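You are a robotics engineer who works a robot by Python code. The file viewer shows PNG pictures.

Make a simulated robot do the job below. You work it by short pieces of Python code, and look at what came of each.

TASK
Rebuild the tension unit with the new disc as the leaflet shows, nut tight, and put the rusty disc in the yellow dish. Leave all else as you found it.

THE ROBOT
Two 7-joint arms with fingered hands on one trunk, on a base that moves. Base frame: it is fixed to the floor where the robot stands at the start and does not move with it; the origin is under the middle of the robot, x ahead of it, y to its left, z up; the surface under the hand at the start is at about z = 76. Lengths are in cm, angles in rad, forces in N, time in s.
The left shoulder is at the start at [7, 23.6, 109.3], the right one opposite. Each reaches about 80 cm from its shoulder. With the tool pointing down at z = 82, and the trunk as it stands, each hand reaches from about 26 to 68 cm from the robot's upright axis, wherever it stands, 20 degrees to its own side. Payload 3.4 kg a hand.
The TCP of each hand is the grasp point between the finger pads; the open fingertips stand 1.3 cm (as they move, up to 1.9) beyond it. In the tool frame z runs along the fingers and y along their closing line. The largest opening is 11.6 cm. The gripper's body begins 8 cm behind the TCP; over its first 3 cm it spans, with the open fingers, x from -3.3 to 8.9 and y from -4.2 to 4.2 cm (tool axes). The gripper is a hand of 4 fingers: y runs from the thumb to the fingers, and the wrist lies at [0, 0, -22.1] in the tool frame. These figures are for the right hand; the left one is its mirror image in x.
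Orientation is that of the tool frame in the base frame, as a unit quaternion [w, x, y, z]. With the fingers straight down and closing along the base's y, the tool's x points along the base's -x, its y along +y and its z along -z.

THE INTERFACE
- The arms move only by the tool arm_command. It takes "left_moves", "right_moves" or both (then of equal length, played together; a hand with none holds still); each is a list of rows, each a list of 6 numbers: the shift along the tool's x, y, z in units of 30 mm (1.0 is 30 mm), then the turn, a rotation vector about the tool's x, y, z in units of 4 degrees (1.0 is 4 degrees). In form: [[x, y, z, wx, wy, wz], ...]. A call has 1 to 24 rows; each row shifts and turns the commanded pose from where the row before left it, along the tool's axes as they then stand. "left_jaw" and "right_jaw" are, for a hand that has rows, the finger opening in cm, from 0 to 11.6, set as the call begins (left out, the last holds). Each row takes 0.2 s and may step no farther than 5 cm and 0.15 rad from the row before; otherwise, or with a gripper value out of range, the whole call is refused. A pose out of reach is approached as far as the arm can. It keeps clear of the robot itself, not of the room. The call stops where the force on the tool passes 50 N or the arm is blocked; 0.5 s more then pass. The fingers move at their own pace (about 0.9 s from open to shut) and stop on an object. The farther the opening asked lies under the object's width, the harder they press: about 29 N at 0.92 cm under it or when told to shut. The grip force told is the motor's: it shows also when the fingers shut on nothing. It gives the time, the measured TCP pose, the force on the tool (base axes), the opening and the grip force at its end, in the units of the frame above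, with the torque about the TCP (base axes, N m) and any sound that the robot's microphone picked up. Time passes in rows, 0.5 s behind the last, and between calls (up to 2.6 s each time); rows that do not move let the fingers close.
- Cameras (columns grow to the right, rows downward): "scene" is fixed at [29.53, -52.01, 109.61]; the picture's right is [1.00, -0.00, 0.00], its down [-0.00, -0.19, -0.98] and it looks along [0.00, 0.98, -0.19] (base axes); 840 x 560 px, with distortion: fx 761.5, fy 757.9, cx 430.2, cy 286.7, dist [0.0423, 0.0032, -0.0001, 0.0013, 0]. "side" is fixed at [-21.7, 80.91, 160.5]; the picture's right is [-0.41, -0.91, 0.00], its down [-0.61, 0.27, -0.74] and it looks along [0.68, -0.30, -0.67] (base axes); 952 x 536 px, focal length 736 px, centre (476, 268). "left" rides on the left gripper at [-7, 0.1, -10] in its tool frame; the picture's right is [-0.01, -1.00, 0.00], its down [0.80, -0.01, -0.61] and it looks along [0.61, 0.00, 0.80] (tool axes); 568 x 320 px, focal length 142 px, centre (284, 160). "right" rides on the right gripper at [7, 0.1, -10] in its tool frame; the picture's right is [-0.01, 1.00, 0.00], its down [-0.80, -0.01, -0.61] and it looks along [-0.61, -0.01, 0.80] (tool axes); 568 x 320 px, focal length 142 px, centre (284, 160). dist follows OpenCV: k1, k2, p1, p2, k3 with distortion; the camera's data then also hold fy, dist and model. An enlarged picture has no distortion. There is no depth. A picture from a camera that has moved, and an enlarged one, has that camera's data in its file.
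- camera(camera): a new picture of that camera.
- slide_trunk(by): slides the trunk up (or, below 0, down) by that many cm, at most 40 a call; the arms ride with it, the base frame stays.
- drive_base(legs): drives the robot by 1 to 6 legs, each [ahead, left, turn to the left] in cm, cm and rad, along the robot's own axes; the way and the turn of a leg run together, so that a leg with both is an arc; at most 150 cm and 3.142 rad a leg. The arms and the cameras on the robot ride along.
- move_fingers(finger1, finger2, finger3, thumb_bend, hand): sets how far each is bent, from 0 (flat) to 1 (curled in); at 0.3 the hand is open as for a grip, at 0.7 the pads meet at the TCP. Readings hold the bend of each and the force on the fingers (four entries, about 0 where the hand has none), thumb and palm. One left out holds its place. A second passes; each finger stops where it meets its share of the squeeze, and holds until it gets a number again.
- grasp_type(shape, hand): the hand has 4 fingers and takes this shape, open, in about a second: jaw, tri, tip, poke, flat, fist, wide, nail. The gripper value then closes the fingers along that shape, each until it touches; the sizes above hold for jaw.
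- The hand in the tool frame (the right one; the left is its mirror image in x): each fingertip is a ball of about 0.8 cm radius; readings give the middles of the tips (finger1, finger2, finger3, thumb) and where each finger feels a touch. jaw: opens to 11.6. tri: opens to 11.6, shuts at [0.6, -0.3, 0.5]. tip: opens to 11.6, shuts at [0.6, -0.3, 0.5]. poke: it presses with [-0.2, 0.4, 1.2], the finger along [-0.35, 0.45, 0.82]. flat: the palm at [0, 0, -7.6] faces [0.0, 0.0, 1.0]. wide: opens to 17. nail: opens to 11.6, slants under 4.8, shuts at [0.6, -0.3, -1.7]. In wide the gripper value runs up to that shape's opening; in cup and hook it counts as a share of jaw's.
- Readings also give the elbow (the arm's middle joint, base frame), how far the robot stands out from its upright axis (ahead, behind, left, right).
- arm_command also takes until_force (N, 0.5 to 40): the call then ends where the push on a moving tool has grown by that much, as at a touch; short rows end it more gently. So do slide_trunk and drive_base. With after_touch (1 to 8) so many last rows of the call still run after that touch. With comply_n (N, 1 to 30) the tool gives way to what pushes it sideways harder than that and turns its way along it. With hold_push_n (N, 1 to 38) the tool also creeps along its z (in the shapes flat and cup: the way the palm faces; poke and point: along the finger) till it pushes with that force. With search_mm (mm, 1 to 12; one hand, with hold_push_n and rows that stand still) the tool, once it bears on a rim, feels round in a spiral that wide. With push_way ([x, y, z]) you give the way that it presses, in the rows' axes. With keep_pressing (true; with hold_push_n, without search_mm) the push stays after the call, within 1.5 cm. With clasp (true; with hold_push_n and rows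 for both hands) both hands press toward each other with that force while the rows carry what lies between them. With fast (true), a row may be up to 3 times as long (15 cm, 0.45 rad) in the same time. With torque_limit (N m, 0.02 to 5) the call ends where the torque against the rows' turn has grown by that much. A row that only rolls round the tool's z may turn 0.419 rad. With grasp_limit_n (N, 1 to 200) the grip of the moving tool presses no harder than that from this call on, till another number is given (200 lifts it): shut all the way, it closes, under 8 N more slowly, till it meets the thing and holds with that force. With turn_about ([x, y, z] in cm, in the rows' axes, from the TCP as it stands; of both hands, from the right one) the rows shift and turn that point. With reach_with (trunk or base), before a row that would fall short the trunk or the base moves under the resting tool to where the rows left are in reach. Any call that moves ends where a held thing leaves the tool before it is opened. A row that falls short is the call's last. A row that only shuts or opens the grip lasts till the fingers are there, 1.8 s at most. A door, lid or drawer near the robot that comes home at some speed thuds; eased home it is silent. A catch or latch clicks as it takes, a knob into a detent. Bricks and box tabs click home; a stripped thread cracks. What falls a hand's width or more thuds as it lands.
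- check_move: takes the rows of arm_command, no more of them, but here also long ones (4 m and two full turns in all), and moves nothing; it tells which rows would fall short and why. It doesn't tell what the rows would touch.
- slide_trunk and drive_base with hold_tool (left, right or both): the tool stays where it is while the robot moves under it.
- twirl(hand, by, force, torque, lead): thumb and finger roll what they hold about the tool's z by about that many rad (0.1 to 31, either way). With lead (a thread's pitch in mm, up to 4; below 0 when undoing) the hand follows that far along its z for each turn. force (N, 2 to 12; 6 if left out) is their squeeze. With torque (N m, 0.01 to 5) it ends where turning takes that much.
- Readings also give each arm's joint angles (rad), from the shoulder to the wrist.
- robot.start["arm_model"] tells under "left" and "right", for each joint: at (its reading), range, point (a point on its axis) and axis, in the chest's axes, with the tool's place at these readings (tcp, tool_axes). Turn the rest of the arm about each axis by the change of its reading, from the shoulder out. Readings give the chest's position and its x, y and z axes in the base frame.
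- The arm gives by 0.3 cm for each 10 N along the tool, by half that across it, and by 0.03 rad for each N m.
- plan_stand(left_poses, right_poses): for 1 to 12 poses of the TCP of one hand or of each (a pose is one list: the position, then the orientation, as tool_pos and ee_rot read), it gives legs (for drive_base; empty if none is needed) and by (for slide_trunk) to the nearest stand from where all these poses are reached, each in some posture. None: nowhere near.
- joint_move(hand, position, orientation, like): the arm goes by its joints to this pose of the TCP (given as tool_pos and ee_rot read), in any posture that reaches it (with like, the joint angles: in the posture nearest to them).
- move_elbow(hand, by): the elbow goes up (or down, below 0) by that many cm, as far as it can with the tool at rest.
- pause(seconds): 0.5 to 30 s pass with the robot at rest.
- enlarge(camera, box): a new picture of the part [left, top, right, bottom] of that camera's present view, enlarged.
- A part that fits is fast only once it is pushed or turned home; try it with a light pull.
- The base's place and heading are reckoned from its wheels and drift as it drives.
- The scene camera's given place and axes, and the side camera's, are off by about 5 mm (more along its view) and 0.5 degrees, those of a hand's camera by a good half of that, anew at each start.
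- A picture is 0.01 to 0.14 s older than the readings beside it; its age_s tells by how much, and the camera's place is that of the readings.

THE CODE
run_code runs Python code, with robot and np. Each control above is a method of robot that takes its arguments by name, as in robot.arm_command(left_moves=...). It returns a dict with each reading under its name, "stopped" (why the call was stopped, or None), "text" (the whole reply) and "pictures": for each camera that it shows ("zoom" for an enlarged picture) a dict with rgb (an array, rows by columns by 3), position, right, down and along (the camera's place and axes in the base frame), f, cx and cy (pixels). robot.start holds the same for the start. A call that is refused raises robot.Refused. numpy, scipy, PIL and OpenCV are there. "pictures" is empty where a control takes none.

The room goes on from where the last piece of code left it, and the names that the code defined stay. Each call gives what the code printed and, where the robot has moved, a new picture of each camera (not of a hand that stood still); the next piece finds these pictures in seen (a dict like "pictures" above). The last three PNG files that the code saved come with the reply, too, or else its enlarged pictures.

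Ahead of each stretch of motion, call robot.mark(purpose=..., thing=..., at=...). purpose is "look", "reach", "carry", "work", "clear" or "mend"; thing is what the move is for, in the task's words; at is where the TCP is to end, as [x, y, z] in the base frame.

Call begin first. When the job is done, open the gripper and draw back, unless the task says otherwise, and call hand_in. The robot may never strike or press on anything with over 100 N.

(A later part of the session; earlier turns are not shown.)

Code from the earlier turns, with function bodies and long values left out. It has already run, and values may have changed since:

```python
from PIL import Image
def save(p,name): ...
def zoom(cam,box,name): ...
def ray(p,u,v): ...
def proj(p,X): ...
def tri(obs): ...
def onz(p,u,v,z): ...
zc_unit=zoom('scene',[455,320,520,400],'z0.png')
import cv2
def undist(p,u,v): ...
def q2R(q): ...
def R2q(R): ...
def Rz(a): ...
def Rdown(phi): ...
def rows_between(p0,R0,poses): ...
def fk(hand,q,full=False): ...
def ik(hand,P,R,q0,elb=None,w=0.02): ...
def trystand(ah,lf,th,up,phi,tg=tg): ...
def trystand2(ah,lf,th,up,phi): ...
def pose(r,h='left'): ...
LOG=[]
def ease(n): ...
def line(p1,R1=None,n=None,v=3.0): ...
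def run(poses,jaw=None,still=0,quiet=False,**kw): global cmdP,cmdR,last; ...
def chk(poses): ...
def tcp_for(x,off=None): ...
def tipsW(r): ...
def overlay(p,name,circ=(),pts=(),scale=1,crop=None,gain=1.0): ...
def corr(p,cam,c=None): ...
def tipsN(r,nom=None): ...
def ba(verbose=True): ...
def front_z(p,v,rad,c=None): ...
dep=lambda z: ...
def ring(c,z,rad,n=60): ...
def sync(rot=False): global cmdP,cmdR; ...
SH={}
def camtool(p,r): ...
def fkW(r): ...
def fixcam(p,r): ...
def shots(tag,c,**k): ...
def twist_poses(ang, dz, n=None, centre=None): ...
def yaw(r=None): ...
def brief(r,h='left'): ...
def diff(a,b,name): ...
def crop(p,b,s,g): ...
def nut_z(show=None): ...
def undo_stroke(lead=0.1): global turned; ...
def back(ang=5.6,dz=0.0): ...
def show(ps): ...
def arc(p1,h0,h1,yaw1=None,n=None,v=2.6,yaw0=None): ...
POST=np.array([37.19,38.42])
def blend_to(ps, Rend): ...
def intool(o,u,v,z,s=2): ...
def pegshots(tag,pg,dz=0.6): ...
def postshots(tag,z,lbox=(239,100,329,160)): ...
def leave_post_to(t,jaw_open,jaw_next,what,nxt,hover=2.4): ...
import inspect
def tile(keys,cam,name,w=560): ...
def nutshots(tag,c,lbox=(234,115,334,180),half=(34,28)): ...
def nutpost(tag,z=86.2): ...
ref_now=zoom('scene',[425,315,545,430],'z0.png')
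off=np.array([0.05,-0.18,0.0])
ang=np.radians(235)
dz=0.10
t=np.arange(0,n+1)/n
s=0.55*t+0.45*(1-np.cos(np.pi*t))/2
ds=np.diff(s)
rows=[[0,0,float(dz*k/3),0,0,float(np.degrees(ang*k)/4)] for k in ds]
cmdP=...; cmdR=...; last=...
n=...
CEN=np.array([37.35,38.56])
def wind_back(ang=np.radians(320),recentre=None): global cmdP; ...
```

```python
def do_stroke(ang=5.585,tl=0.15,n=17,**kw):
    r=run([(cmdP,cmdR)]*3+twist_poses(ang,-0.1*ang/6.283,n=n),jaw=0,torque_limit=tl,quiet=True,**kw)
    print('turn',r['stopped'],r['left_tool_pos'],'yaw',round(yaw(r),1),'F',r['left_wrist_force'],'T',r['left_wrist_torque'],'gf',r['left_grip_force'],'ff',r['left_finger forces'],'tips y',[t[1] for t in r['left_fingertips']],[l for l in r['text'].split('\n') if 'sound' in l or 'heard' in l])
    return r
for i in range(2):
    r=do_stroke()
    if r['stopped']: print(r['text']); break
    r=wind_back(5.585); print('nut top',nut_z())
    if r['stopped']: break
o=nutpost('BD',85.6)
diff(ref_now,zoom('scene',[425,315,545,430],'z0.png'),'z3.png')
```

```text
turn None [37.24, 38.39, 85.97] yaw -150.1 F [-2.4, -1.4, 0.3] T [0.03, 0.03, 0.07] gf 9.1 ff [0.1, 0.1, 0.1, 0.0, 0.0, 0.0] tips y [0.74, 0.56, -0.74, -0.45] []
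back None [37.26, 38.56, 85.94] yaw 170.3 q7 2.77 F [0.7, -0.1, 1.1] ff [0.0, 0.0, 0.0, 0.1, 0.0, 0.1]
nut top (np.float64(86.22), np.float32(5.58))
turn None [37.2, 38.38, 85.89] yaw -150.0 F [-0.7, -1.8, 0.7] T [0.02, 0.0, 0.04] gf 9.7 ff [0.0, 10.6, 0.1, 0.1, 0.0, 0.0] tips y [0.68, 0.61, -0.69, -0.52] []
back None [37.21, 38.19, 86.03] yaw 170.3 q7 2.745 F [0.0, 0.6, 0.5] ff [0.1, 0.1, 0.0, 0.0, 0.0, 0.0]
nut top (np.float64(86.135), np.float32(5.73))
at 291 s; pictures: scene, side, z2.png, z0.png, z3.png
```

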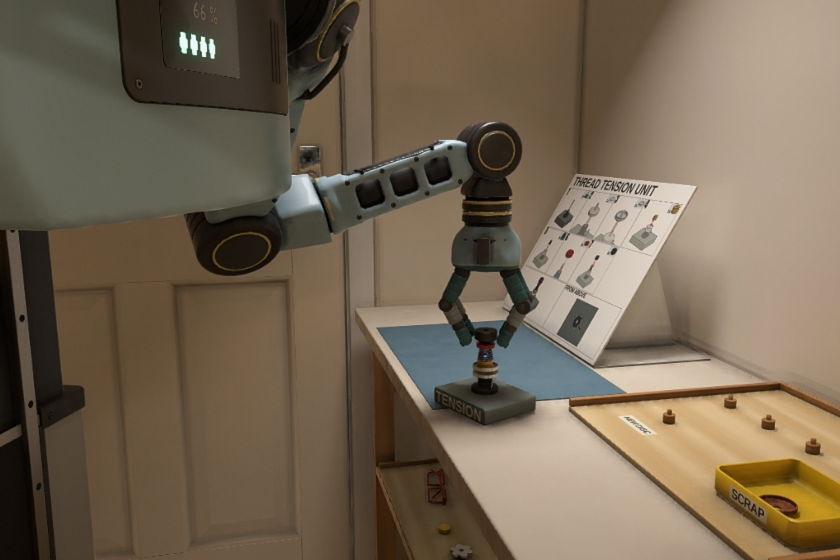

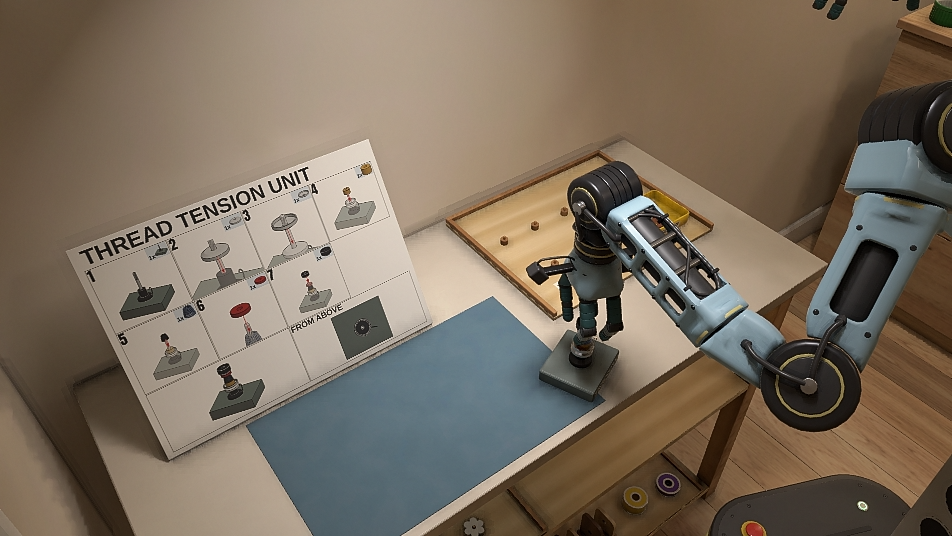

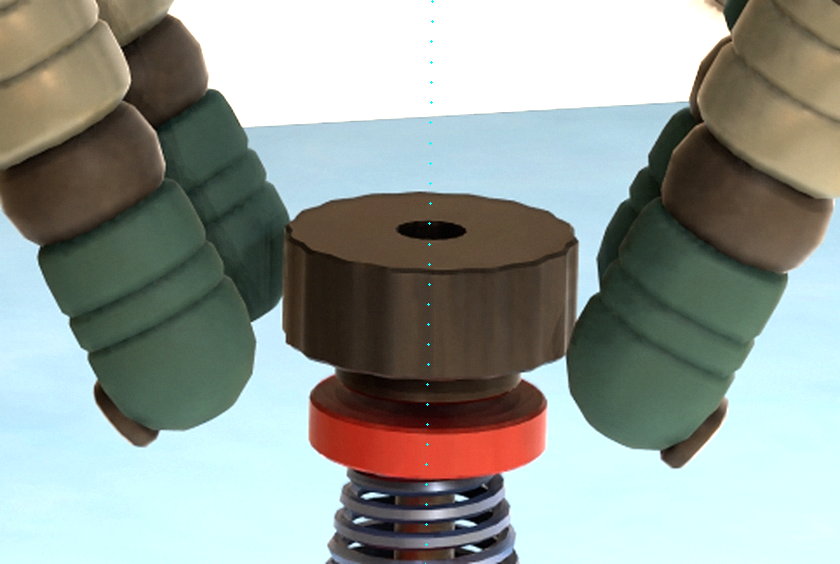

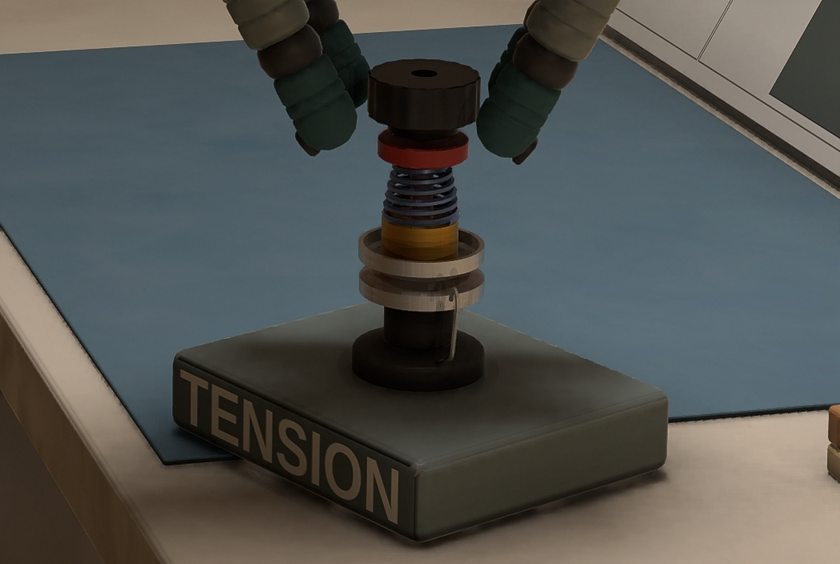

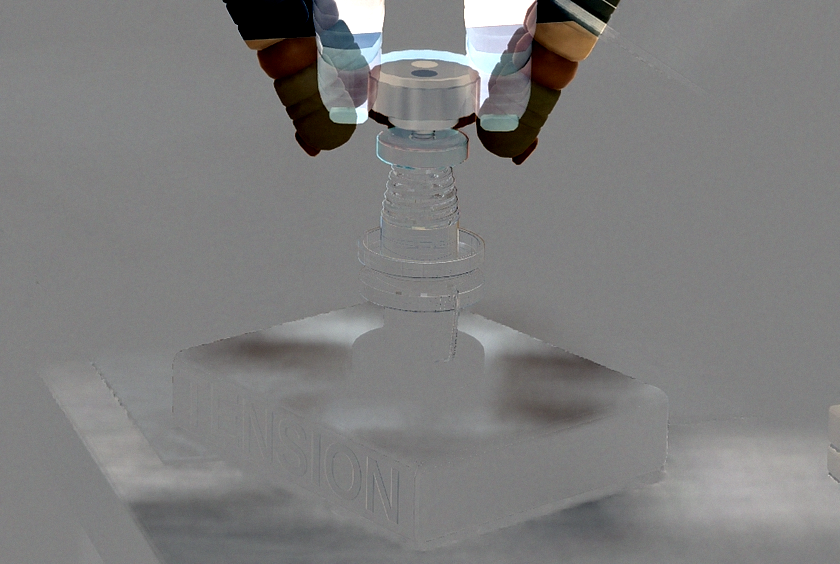

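```python
r=do_stroke()
if r['stopped']: print(r['text'])
else:
    r=wind_back(5.585); print('nut top',nut_z())
o=nutpost('BE',85.6)
diff(ref_now,zoom('scene',[425,315,545,430],'z0.png'),'z3.png')
def nut_z_of(p):
    q=corr(p,'scene'); g=cv2.GaussianBlur(p['rgb'].astype(float).sum(2),(0,0),1.5).astype(np.float32); best=None
    f=lambda uv: cv2.remap(g,uv[:,:1].astype(np.float32),uv[:,1:].astype(np.float32),cv2.INTER_LINEAR).ravel()
    for z in np.arange(85.6,86.8,0.005):
        inn=np.array([proj(q,X) for rr in (0.1,0.22) for X in ring(POST,z,rr,12)]); out=np.array([proj(q,X) for X in ring(POST,z,0.5,24)])
        s=(np.percentile(f(out),30)+10)/(f(inn).mean()+10)
        if best is None or s>best[0]: best=(s,z)
    return round(best[1],3),round(float(best[0]),2)
for k in ['D','E','H','J','BC','BD','BE']: print(k,nut_z_of(SH[k]['c']))
```

```text
turn None [37.31, 38.48, 85.75] yaw -149.8 F [-0.7, -0.4, 0.3] T [0.02, 0.05, 0.06] gf 9.5 ff [0.1, 11.8, 0.0, 0.0, 0.0, 0.1] tips y [0.69, 0.45, -0.64, -0.52] []
back None [37.27, 38.52, 85.76] yaw 170.2 q7 2.724 F [-0.1, 0.6, -0.1] ff [0.0, 0.0, 0.0, 0.1, 0.1, 0.0]
nut top (np.float64(86.05), np.float32(5.7))
D (np.float64(85.985), 4.01)
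E (np.float64(85.975), 4.39)
H (np.float64(86.025), 3.84)
J (np.float64(86.385), 3.81)
BC (np.float64(86.31), 5.63)
BD (np.float64(86.135), 5.62)
BE (np.float64(86.05), 5.69)
at 301 s; pictures: scene, side, z2.png, z0.png, z3.png
```

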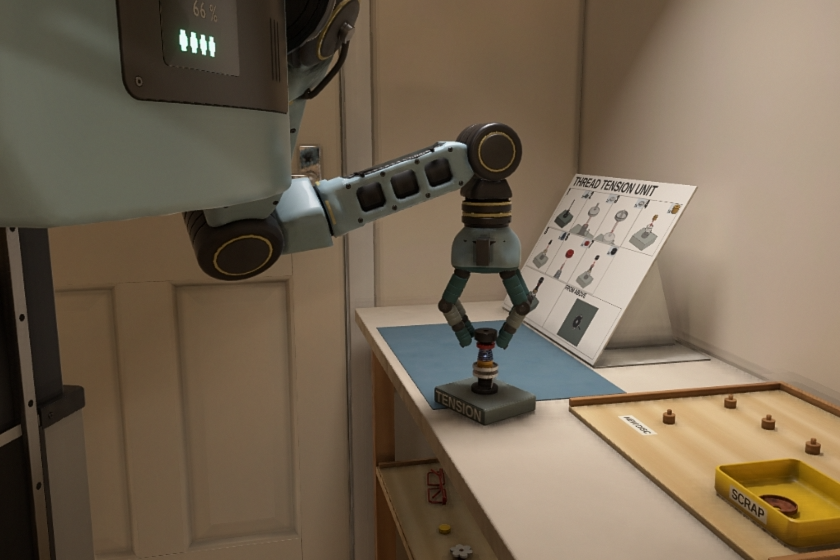

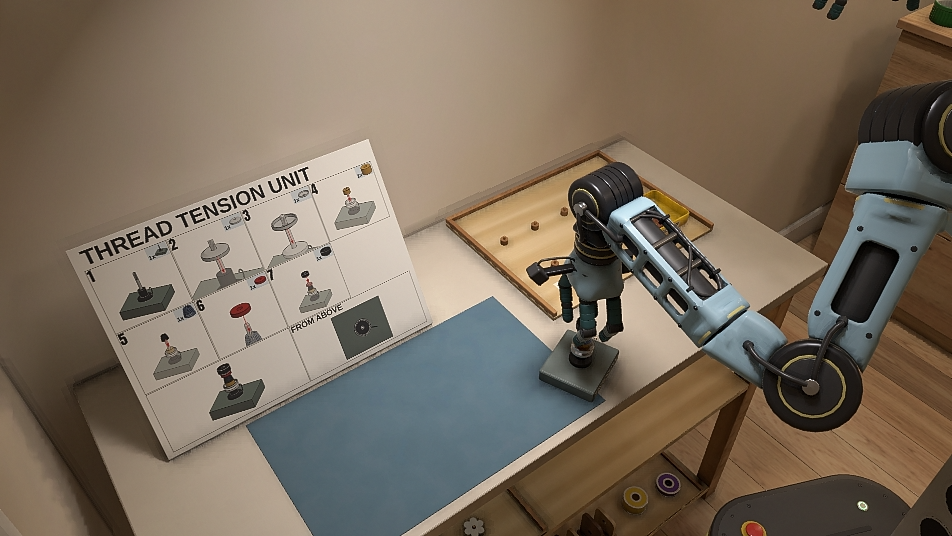

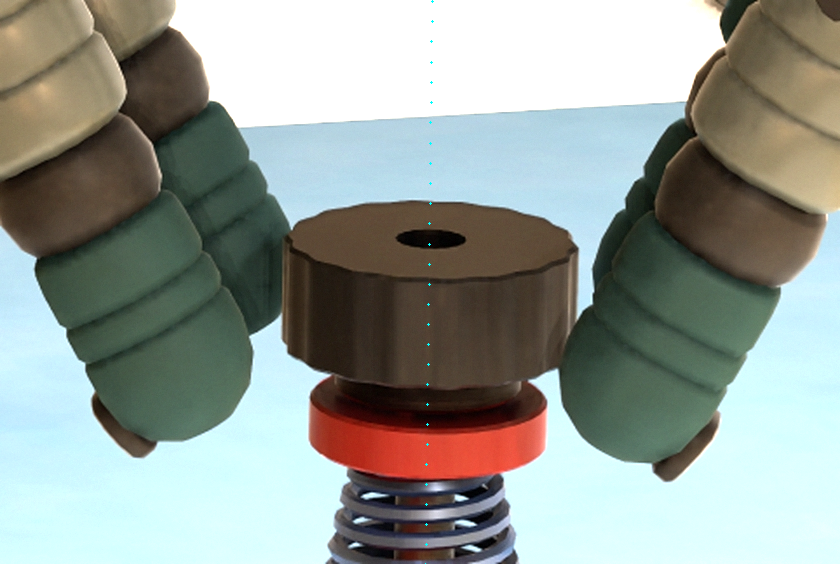

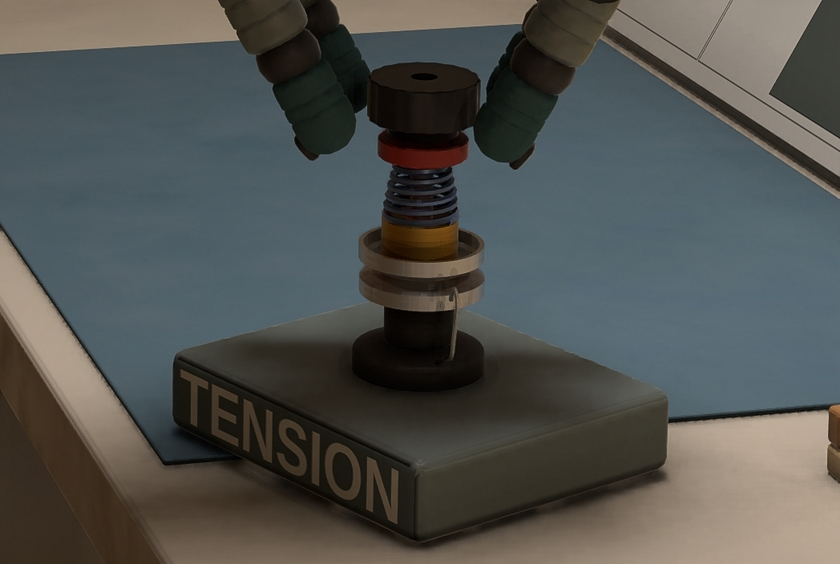

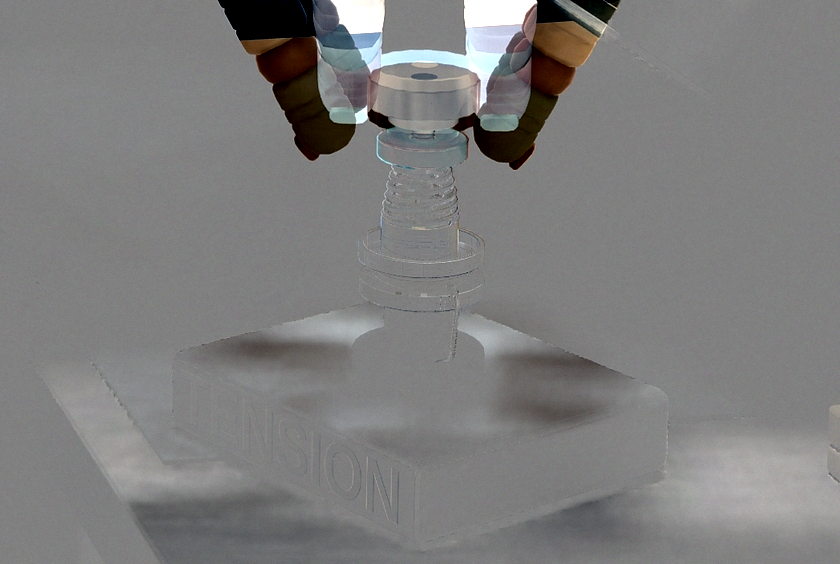

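```python
steps=[0.2,0.3,0.37,0.39,0.39,0.39,0.39,0.37,0.33,0.27,0.2,0.15,0.11]+[0.09]*8
cum=np.cumsum(steps); print(cum)
P_s,R_s=cmdP.copy(),cmdR.copy()
ps=[(P_s,R_s)]*3+[(P_s-[0,0,0.1*a/6.283],Rz(-a)@R_s) for a in cum]
r=run(ps,jaw=0,torque_limit=0.15)
print('turned',np.radians((170.2-yaw(r))%360))
o=nutpost('BF',85.6)
diff(ref_now,zoom('scene',[425,315,545,430],'z0.png'),'z3.png')
```

```text
[0.2  0.5  0.87 1.26 1.65 2.04 2.43 2.8  3.13 3.4  3.6  3.75 3.86 3.95 4.04 4.13 4.22 4.31 4.4  4.49 4.58]
t 307.7 stop None | P [37.25 38.35 85.72] cmd-P [0.1  0.21 0.22] yaw -92.3 rot err [-0.002  0.006  0.002] zax [-0.006 -0.002] F [-0.8, 0.1, 0.6] T [0.03, 0.0, 0.09] w 0.02 gf 9.6
   tips [[-1.9, 0.7, 0.4], [1.93, 0.51, 0.44], [1.91, -0.63, 0.48], [-1.94, -0.52, 0.46]] ff [0.0, 9.3, 0.0, 0.1, 0.0, 0.0] touch [None, [1.45, 0.17, 0.43], None, None] 
   q [-0.934, 0.667, 0.888, 2.122, 1.03, -1.628, -1.634] chest z 121.23
turned 4.581335069135521
at 308 s; pictures: scene, left, side, z2.png, z0.png, z3.png
```

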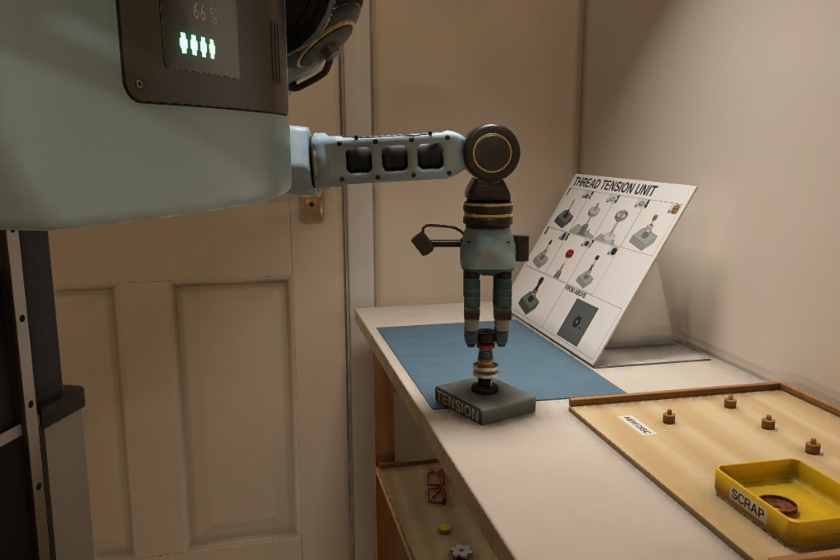

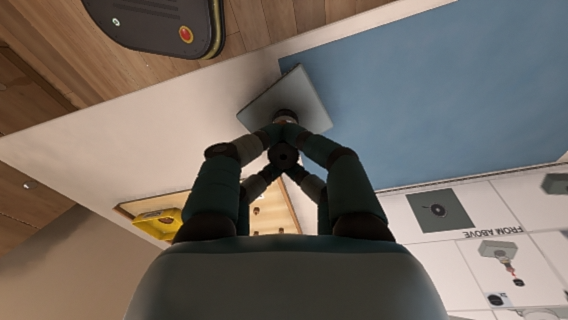

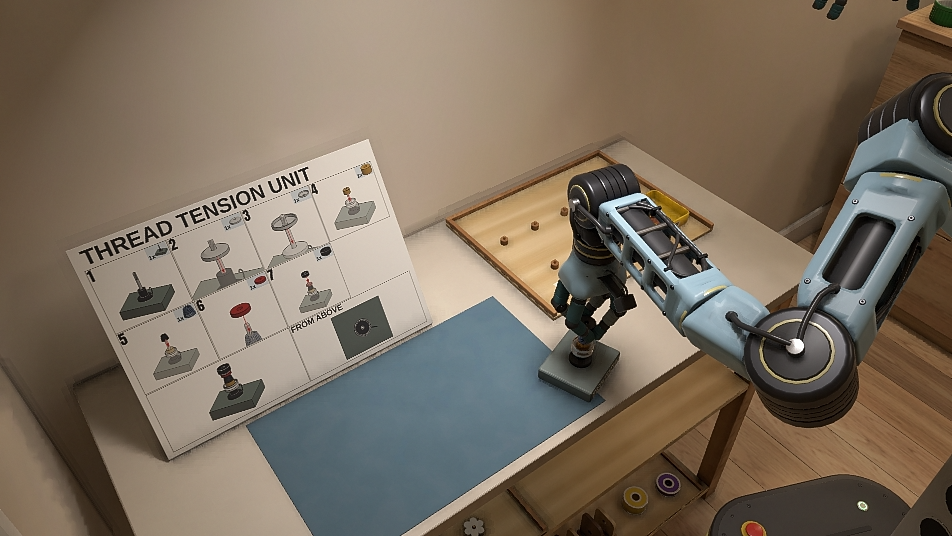

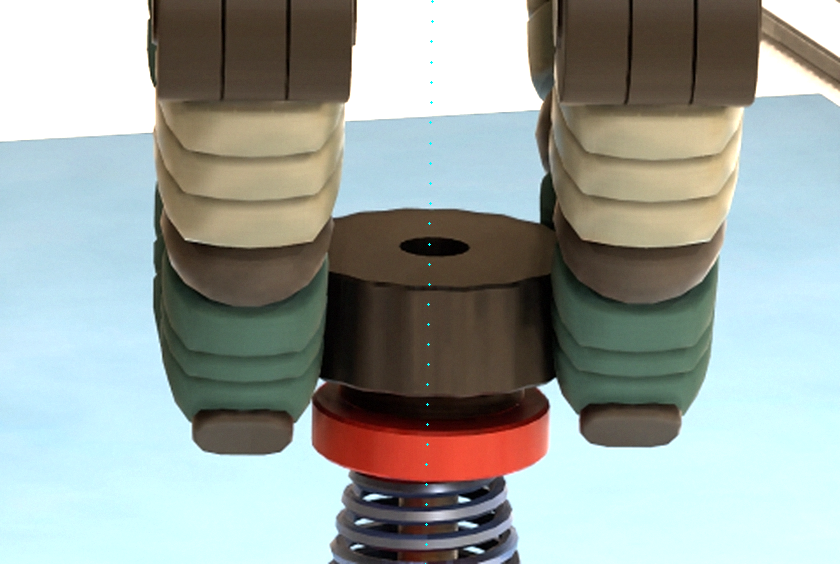

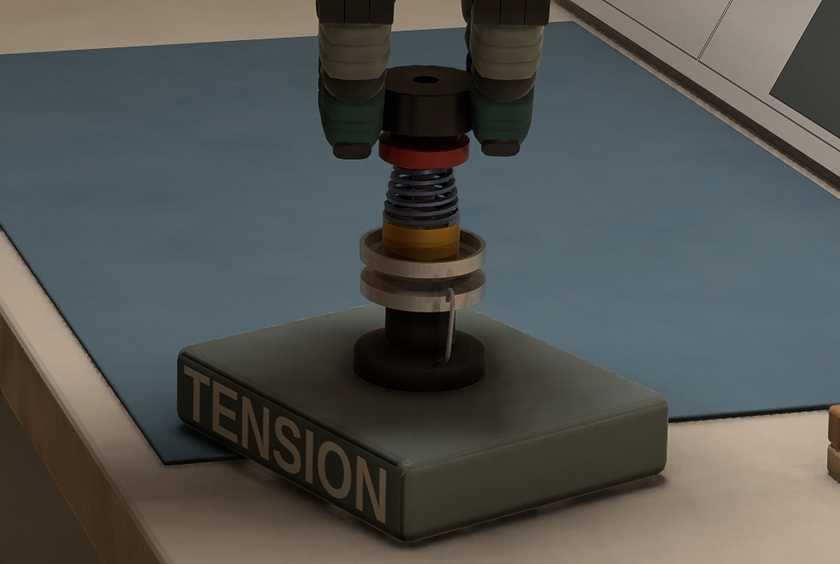

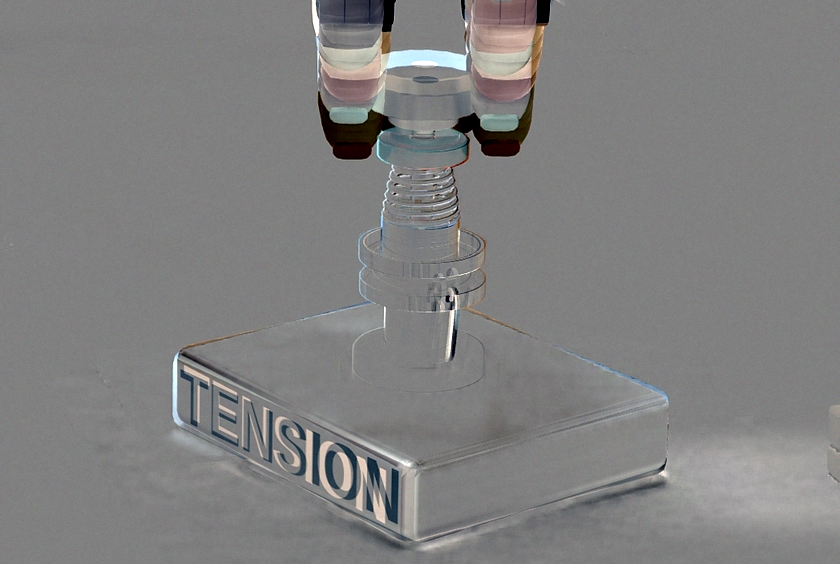

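```python
now=zoom('scene',[455,320,520,400],'z0.png')
print('nut now',nut_z(),nut_z_of(now),'orig',nut_z_of(zc_unit))
a=np.clip(zc_unit['rgb'].astype(float)*1.8,0,255).astype(np.uint8); b=np.clip(now['rgb'].astype(float)*1.8,0,255).astype(np.uint8)
im=np.hstack([a[:,270:570],b[:,270:570]]); im=cv2.resize(im,None,fx=2,fy=2,interpolation=cv2.INTER_CUBIC)
Image.fromarray(im).save('z1.png')
def prof(p,x0,x1): return p['rgb'][:,x0:x1].astype(float).mean(1)
import scipy.ndimage as ndi
for name,p in (('orig',zc_unit),('now',now)):
    g=prof(p,405,440); d=np.linalg.norm(ndi.gaussian_filter1d(np.log(g+8),1.0,axis=0,order=1),axis=1)
    pk=[i for i in range(2,len(d)-2) if d[i]>d[i-1] and d[i]>=d[i+1] and d[i]>0.06]
    print(name,[round(i+0.5*(d[i-1]-d[i+1])/(d[i-1]-2*d[i]+d[i+1]),1) for i in pk])
print(now['f'],zc_unit['f'])
```

```text
nut now (np.float64(85.97), np.float32(5.28)) (np.float64(85.98), 4.28) orig (np.float64(85.98), 5.95)
orig [np.float64(6.2), np.float64(58.5), np.float64(74.5), np.float64(83.4), np.float64(100.1), np.float64(103.6), np.float64(161.1), np.float64(178.7), np.float64(180.6), np.float64(206.3), np.float64(210.6), np.float64(213.7), np.float64(216.6), np.float64(220.7), np.float64(225.3), np.float64(228.0), np.float64(230.6), np.float64(235.7), np.float64(239.9), np.float64(243.7), np.float64(251.9), np.float64(257.2), np.float64(264.9), np.float64(271.1), np.float64(276.7), np.float64(284.1), np.float64(286.5), np.float64(290.5), np.float64(319.5), np.float64(325.0), np.float64(334.8), np.float64(338.1), np.float64(341.3), np.float64(362.2), np.float64(367.1), np.float64(370.3), np.float64(375.9), np.float64(380.7), np.float64(386.6), np.float64(411.9), np.float64(424.6), np.float64(456.7), np.float64(461.2), np.float64(464.0), np.float64(469.5),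 np.float64(472.9), np.float64(479.3), np.float64(484.5), np.float64(489.0), np.float64(491.6), np.float64(495.3), np.float64(499.6), np.float64(515.0), np.float64(526.6), np.float64(532.0)]
now [np.float64(6.2), np.float64(59.1), np.float64(74.6), np.float64(83.8), np.float64(100.4), np.float64(103.3), np.float64(161.3), np.float64(174.7), np.float64(180.5), np.float64(182.7), np.float64(207.5), np.float64(209.0), np.float64(214.1), np.float64(217.0), np.float64(219.8), np.float64(223.7), np.float64(228.8), np.float64(231.0), np.float64(233.8), np.float64(238.8), np.float64(242.8), np.float64(247.5), np.float64(254.0), np.float64(260.3), np.float64(267.7), np.float64(274.2), np.float64(279.8), np.float64(290.4), np.float64(293.6), np.float64(321.0), np.float64(326.3), np.float64(336.6), np.float64(341.3), np.float64(363.9), np.float64(369.2), np.float64(380.6), np.float64(386.1), np.float64(390.5), np.float64(412.7), np.float64(416.1), np.float64(425.3), np.float64(456.8), np.float64(461.4), np.float64(464.6), np.float64(470.6), np.float64(474.2), np.float64(479.0), np.float64(484.0), np.float64(493.4), np.float64(500.0), np.float64(515.2), np.float64(527.0), np.float64(532.4)]
5348.9 5348.9
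at 308 s; pictures: z0.png, z1.png
```

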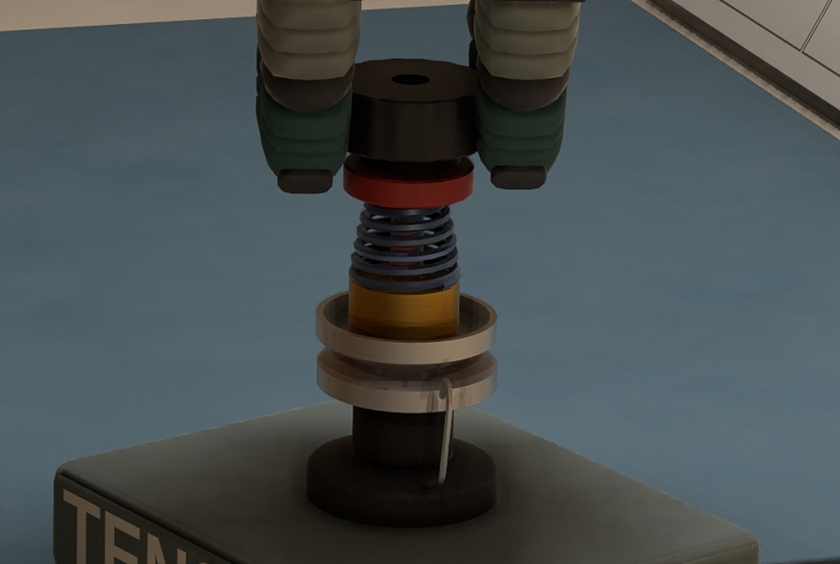

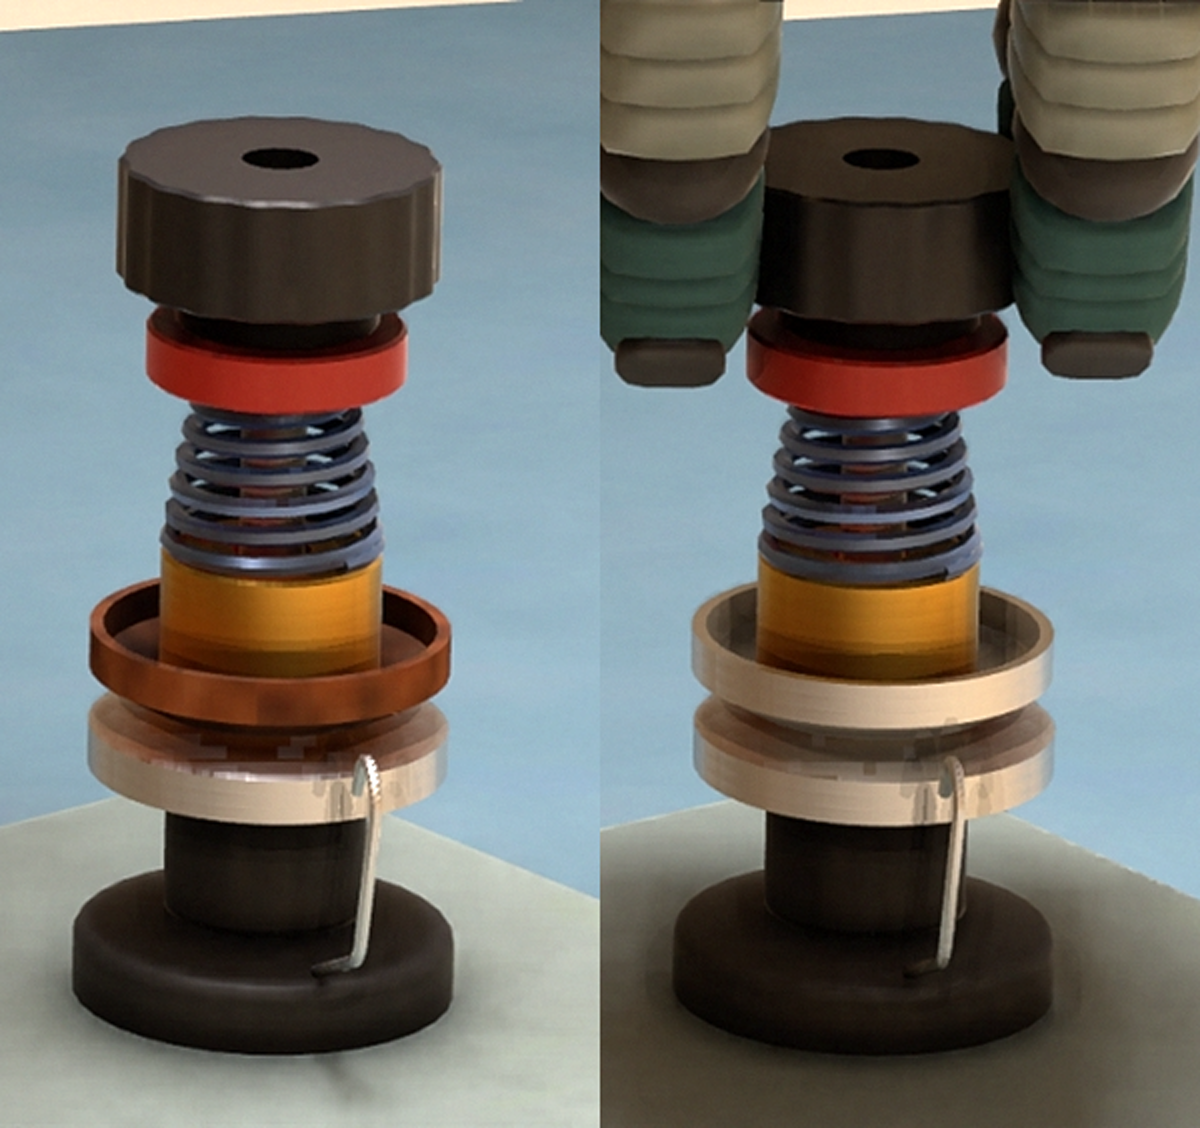

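```python
def edge_z(p,rad,z0,z1,sign,ch):
    q=corr(p,'scene'); d=q['position'][:2]-POST; d/=np.linalg.norm(d); a0=np.arctan2(d[1],d[0])
    zs=np.arange(z0,z1,0.004); img=p['rgb'].astype(np.float32); F=ch(img).astype(np.float32); acc=0
    for a in np.linspace(-0.35,0.35,15):
        xy=POST+rad*np.array([np.cos(a0+a),np.sin(a0+a)])
        uv=np.array([proj(q,[xy[0],xy[1],z]) for z in zs]).astype(np.float32)
        if uv[:,1].max()>img.shape[0]-1 or uv[:,1].min()<0: return None
        acc=acc+cv2.remap(F,uv[:,:1],uv[:,1:],cv2.INTER_CUBIC).ravel()
    g=sign*ndi.gaussian_filter1d(acc,5,order=1); return round(float(zs[np.argmax(g)]),3)
red=lambda im:(im[...,0]-im[...,2])/(im.sum(2)+20)
lum=lambda im:np.log(im.sum(2)+10)
pics=[('orig',zc_unit),('D',SH['D']['c']),('E',SH['E']['c']),('H',SH['H']['c']),('J',SH['J']['c']),('K',SH['K']['c']),('M0',SH['M0']['c']),('N',SH['N']['c']),('O',SH['O']['c']),('aft',SH['after washer']),('ref_now',ref_now),('BC',SH['BC']['c']),('BD',SH['BD']['c']),('BE',SH['BE']['c']),('BF',SH['BF']['c']),('now',now)]
for n,p in pics:
    print(n,'washer bottom',edge_z(p,1.135,83.8,84.2,1,red),'spacer top',edge_z(p,0.95,82.2,82.6,-1,red),'low disc bottom',edge_z(p,1.6,80.2,80.75,1,lum))
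```

```text
orig washer bottom 83.976 spacer top 82.476 low disc bottom 80.424
D washer bottom 83.976 spacer top 82.472 low disc bottom None
E washer bottom 83.976 spacer top 82.476 low disc bottom 80.412
H washer bottom 83.984 spacer top 82.48 low disc bottom 80.412
J washer bottom 83.968 spacer top 82.468 low disc bottom 80.408
K washer bottom 83.964 spacer top 82.46 low disc bottom None
M0 washer bottom 83.96 spacer top 82.456 low disc bottom 80.408
N washer bottom 83.96 spacer top 82.46 low disc bottom 80.408
O washer bottom 83.96 spacer top 82.464 low disc bottom 80.412
aft washer bottom 83.956 spacer top 82.432 low disc bottom 80.416
ref_now washer bottom 83.952 spacer top 82.432 low disc bottom 80.416
BC washer bottom 83.948 spacer top None low disc bottom None
BD washer bottom 83.96 spacer top None low disc bottom None
BE washer bottom 83.96 spacer top None low disc bottom None
BF washer bottom 83.94 spacer top None low disc bottom None
now washer bottom 83.944 spacer top 82.408 low disc bottom 80.412
at 308 s; pictures: none, as the robot has not moved
```

```python
pre_nip=zoom('scene',[425,315,545,430],'z0.png'); y_pre=yaw(last)
robot.mark(purpose="work",thing="nut",at=[37.22,38.4,85.6])
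P_s,R_s=cmdP.copy(),cmdR.copy()
ps=[(P_s-[0,0,0.1],R_s),(P_s-[0,0,0.17],R_s)]+[(P_s-[0,0,0.17],Rz(-a)@R_s) for a in (0.025,0.05,0.075,0.1,0.125)]
r=run(ps,torque_limit=0.11)
print('turned',np.radians(y_pre-yaw(r)))
o=nutpost('BG',85.6); print(nut_z())
post_nip=zoom('scene',[425,315,545,430],'z0.png'); diff(pre_nip,post_nip,'z3.png')
```

```text
t 309.6 stop None | P [37.2  38.4  85.69] cmd-P [0.15 0.16 0.08] yaw -99.2 rot err [0.002 0.002 0.007] zax [-0.002  0.002] F [-0.4, -1.3, 3.0] T [-0.02, -0.01, 0.04] w 0.02 gf 10.2
   tips [[-1.9, 0.7, 0.4], [1.93, 0.51, 0.44], [1.91, -0.63, 0.48], [-1.9, -0.36, 0.37]] ff [0.0, 12.6, 0.0, 0.0, 0.0, 0.1] touch [None, [1.55, 0.17, 0.43], None, None] 
   q [-0.892, 0.635, 0.878, 2.119, 0.995, -1.653, -1.777] chest z 121.36
turned 0.12015196310170727
(np.float64(85.985), np.float32(7.39))
at 310 s; pictures: scene, left, side, z2.png, z0.png, z3.png
```

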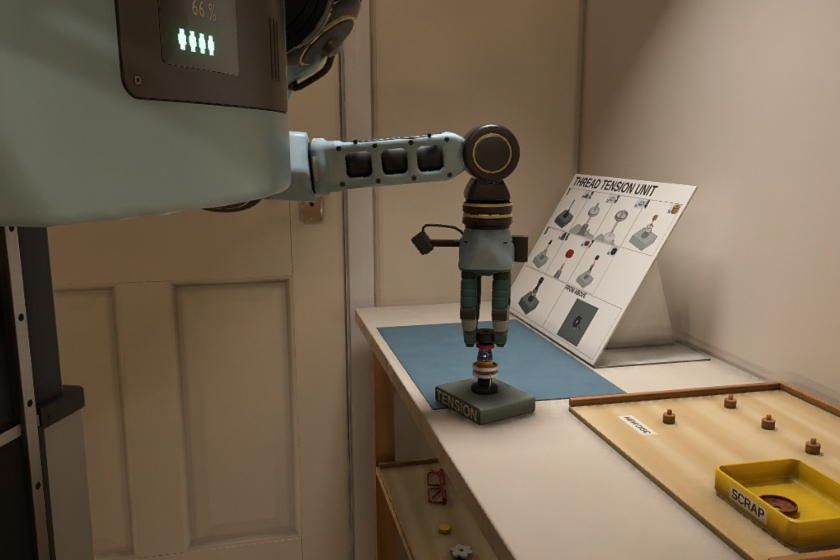

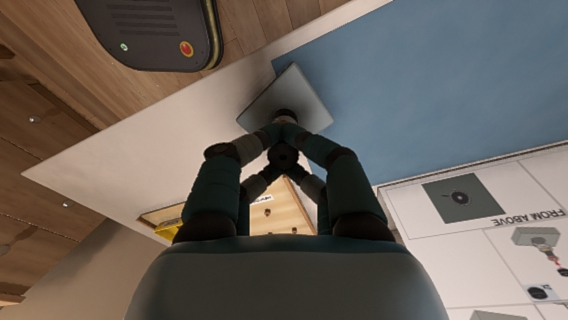

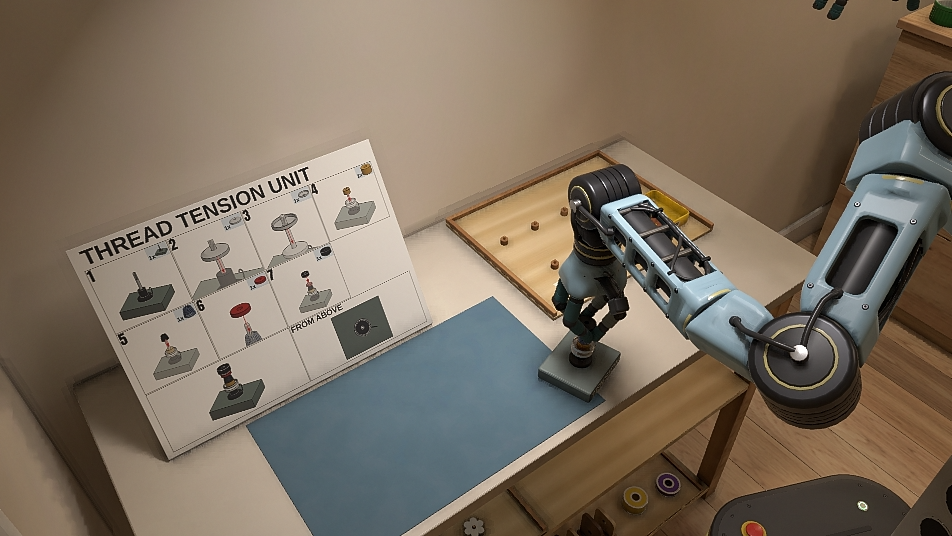

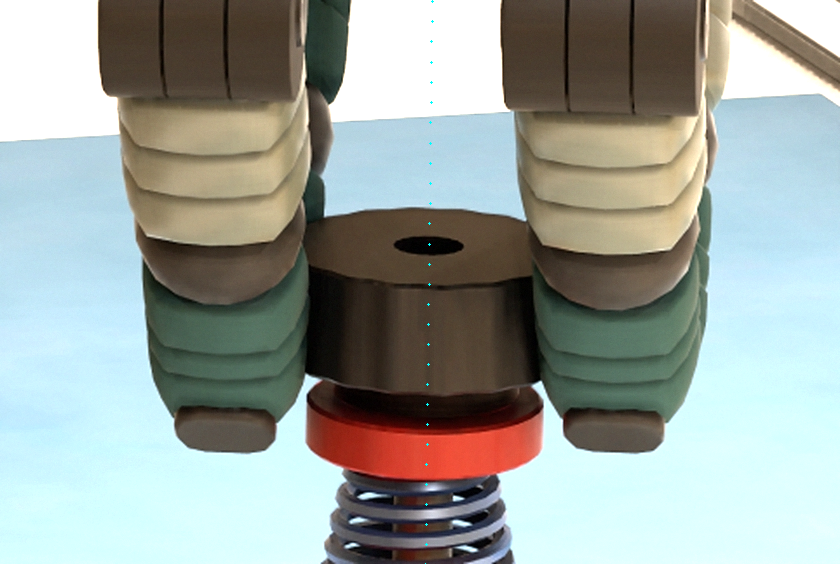

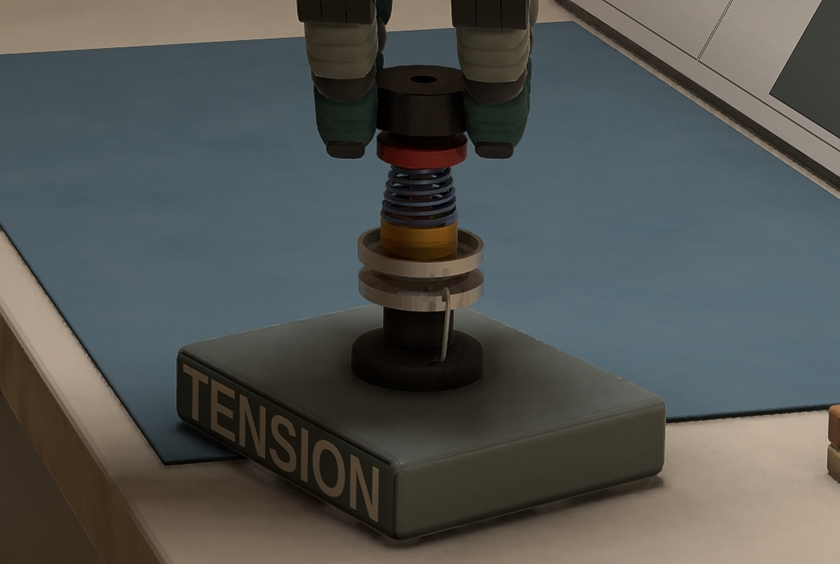

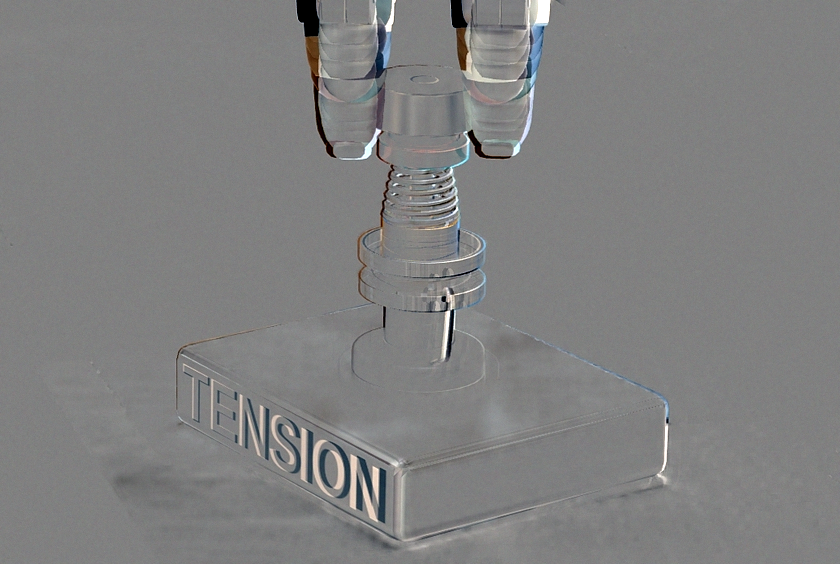

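```python
def enh(p,box,g,s=3):
    im=p['rgb'][box[1]:box[3],box[0]:box[2]].astype(float); im=255*np.clip(im*g/255,0,1)**0.7
    return cv2.resize(im.astype(np.uint8),None,fx=s,fy=s,interpolation=cv2.INTER_CUBIC)
Image.fromarray(np.hstack([enh(SH[k]['l'],(200,150,370,300),3.5,4) for k in ('BF','BG')])).save('z1.png')
Image.fromarray(np.vstack([enh(SH[k]['c'],(290,195,580,420),3.5,3) for k in ('BF','BG')])).save('z2.png')
```

```text
at 310 s; pictures: z1.png, z2.png
```

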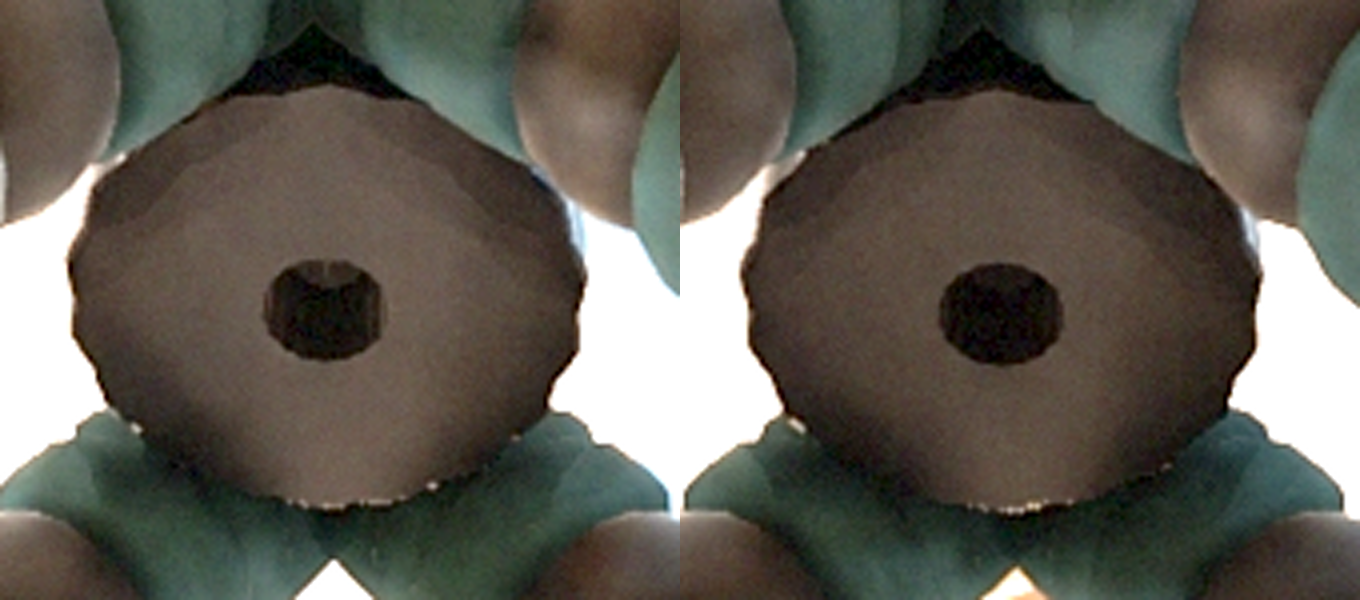

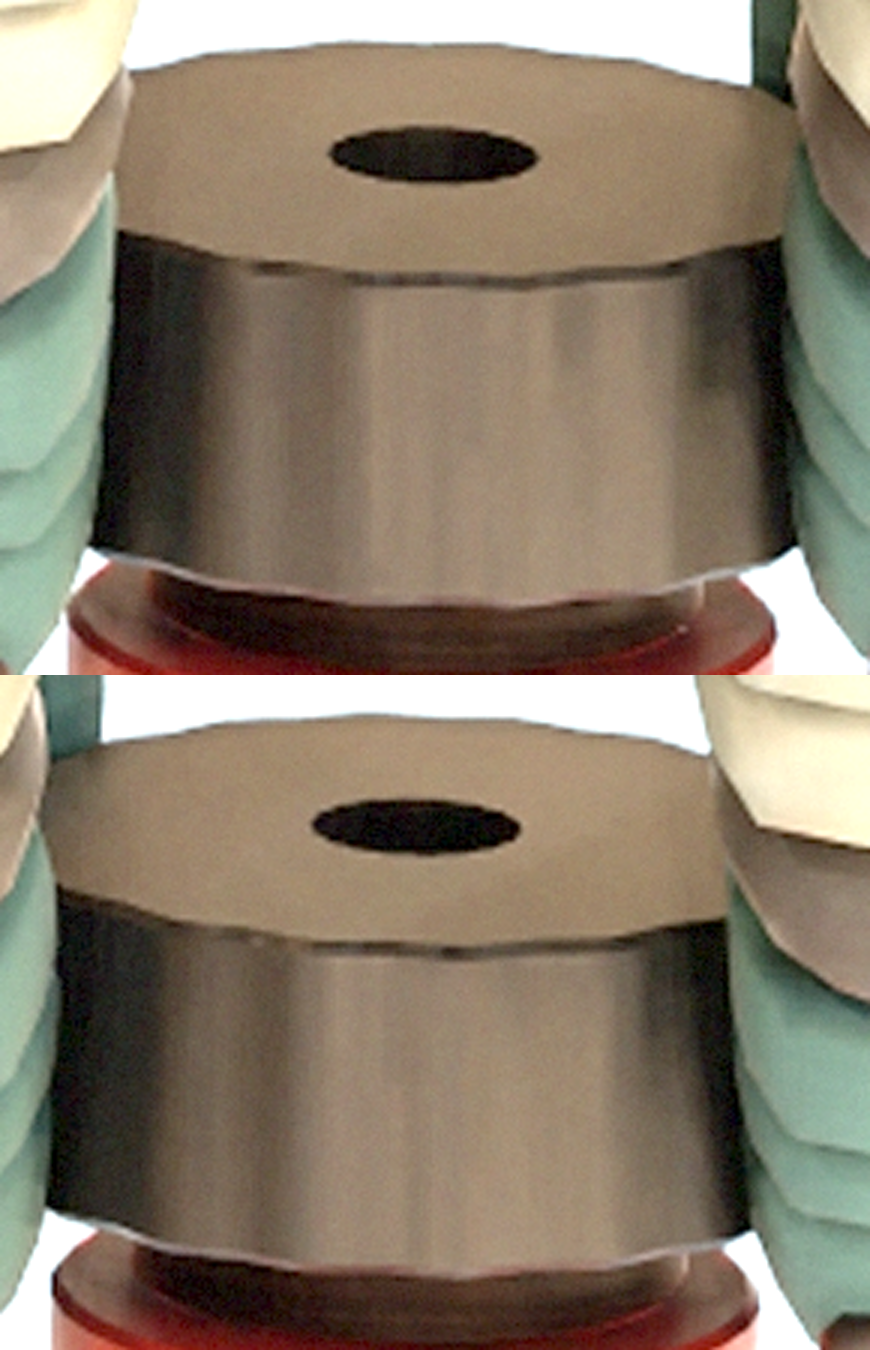

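```python
pre_nip=post_nip; y_pre=yaw(last)
P_s,R_s=cmdP.copy(),cmdR.copy()
ps=[(P_s-[0,0,0.15],R_s)]+[(P_s-[0,0,0.15+0.016*a],Rz(-a)@R_s) for a in np.arange(1,13)*0.04]
r=run(ps,torque_limit=0.12)
print('turned',np.radians(y_pre-yaw(r))); print(r['text'].split('\n')[0])
o=nutpost('BH',85.6); print(nut_z())
post_nip=zoom('scene',[425,315,545,430],'z0.png'); diff(pre_nip,post_nip,'z3.png')
Image.fromarray(np.hstack([enh(SH[k]['l'],(200,150,370,300),3.5,4) for k in ('BG','BH')])).save('z1.png')
```

```text
t 312.8 stop None | P [37.16 38.37 85.63] cmd-P [ 0.19   0.19  -0.017] yaw -126.8 rot err [ 0.004 -0.006  0.004] zax [0.006 0.004] F [0.0, -0.8, 6.6] T [-0.02, 0.05, 0.09] w 0.02 gf 10.0
   tips [[-1.83, 0.83, 0.47], [1.85, 0.5, 0.4], [1.91, -0.63, 0.48], [-1.9, -0.36, 0.37]] ff [0.1, 0.1, 0.1, 0.1, 0.1, 0.0] touch None 
   q [-0.927, 0.656, 0.881, 2.121, 1.016, -1.621, -2.243] chest z 121.19
turned 0.48272187503289665
clock: 312.8
(np.float64(86.57), np.float32(1.3))
at 313 s; pictures: scene, left, side, z0.png, z3.png, z1.png
```

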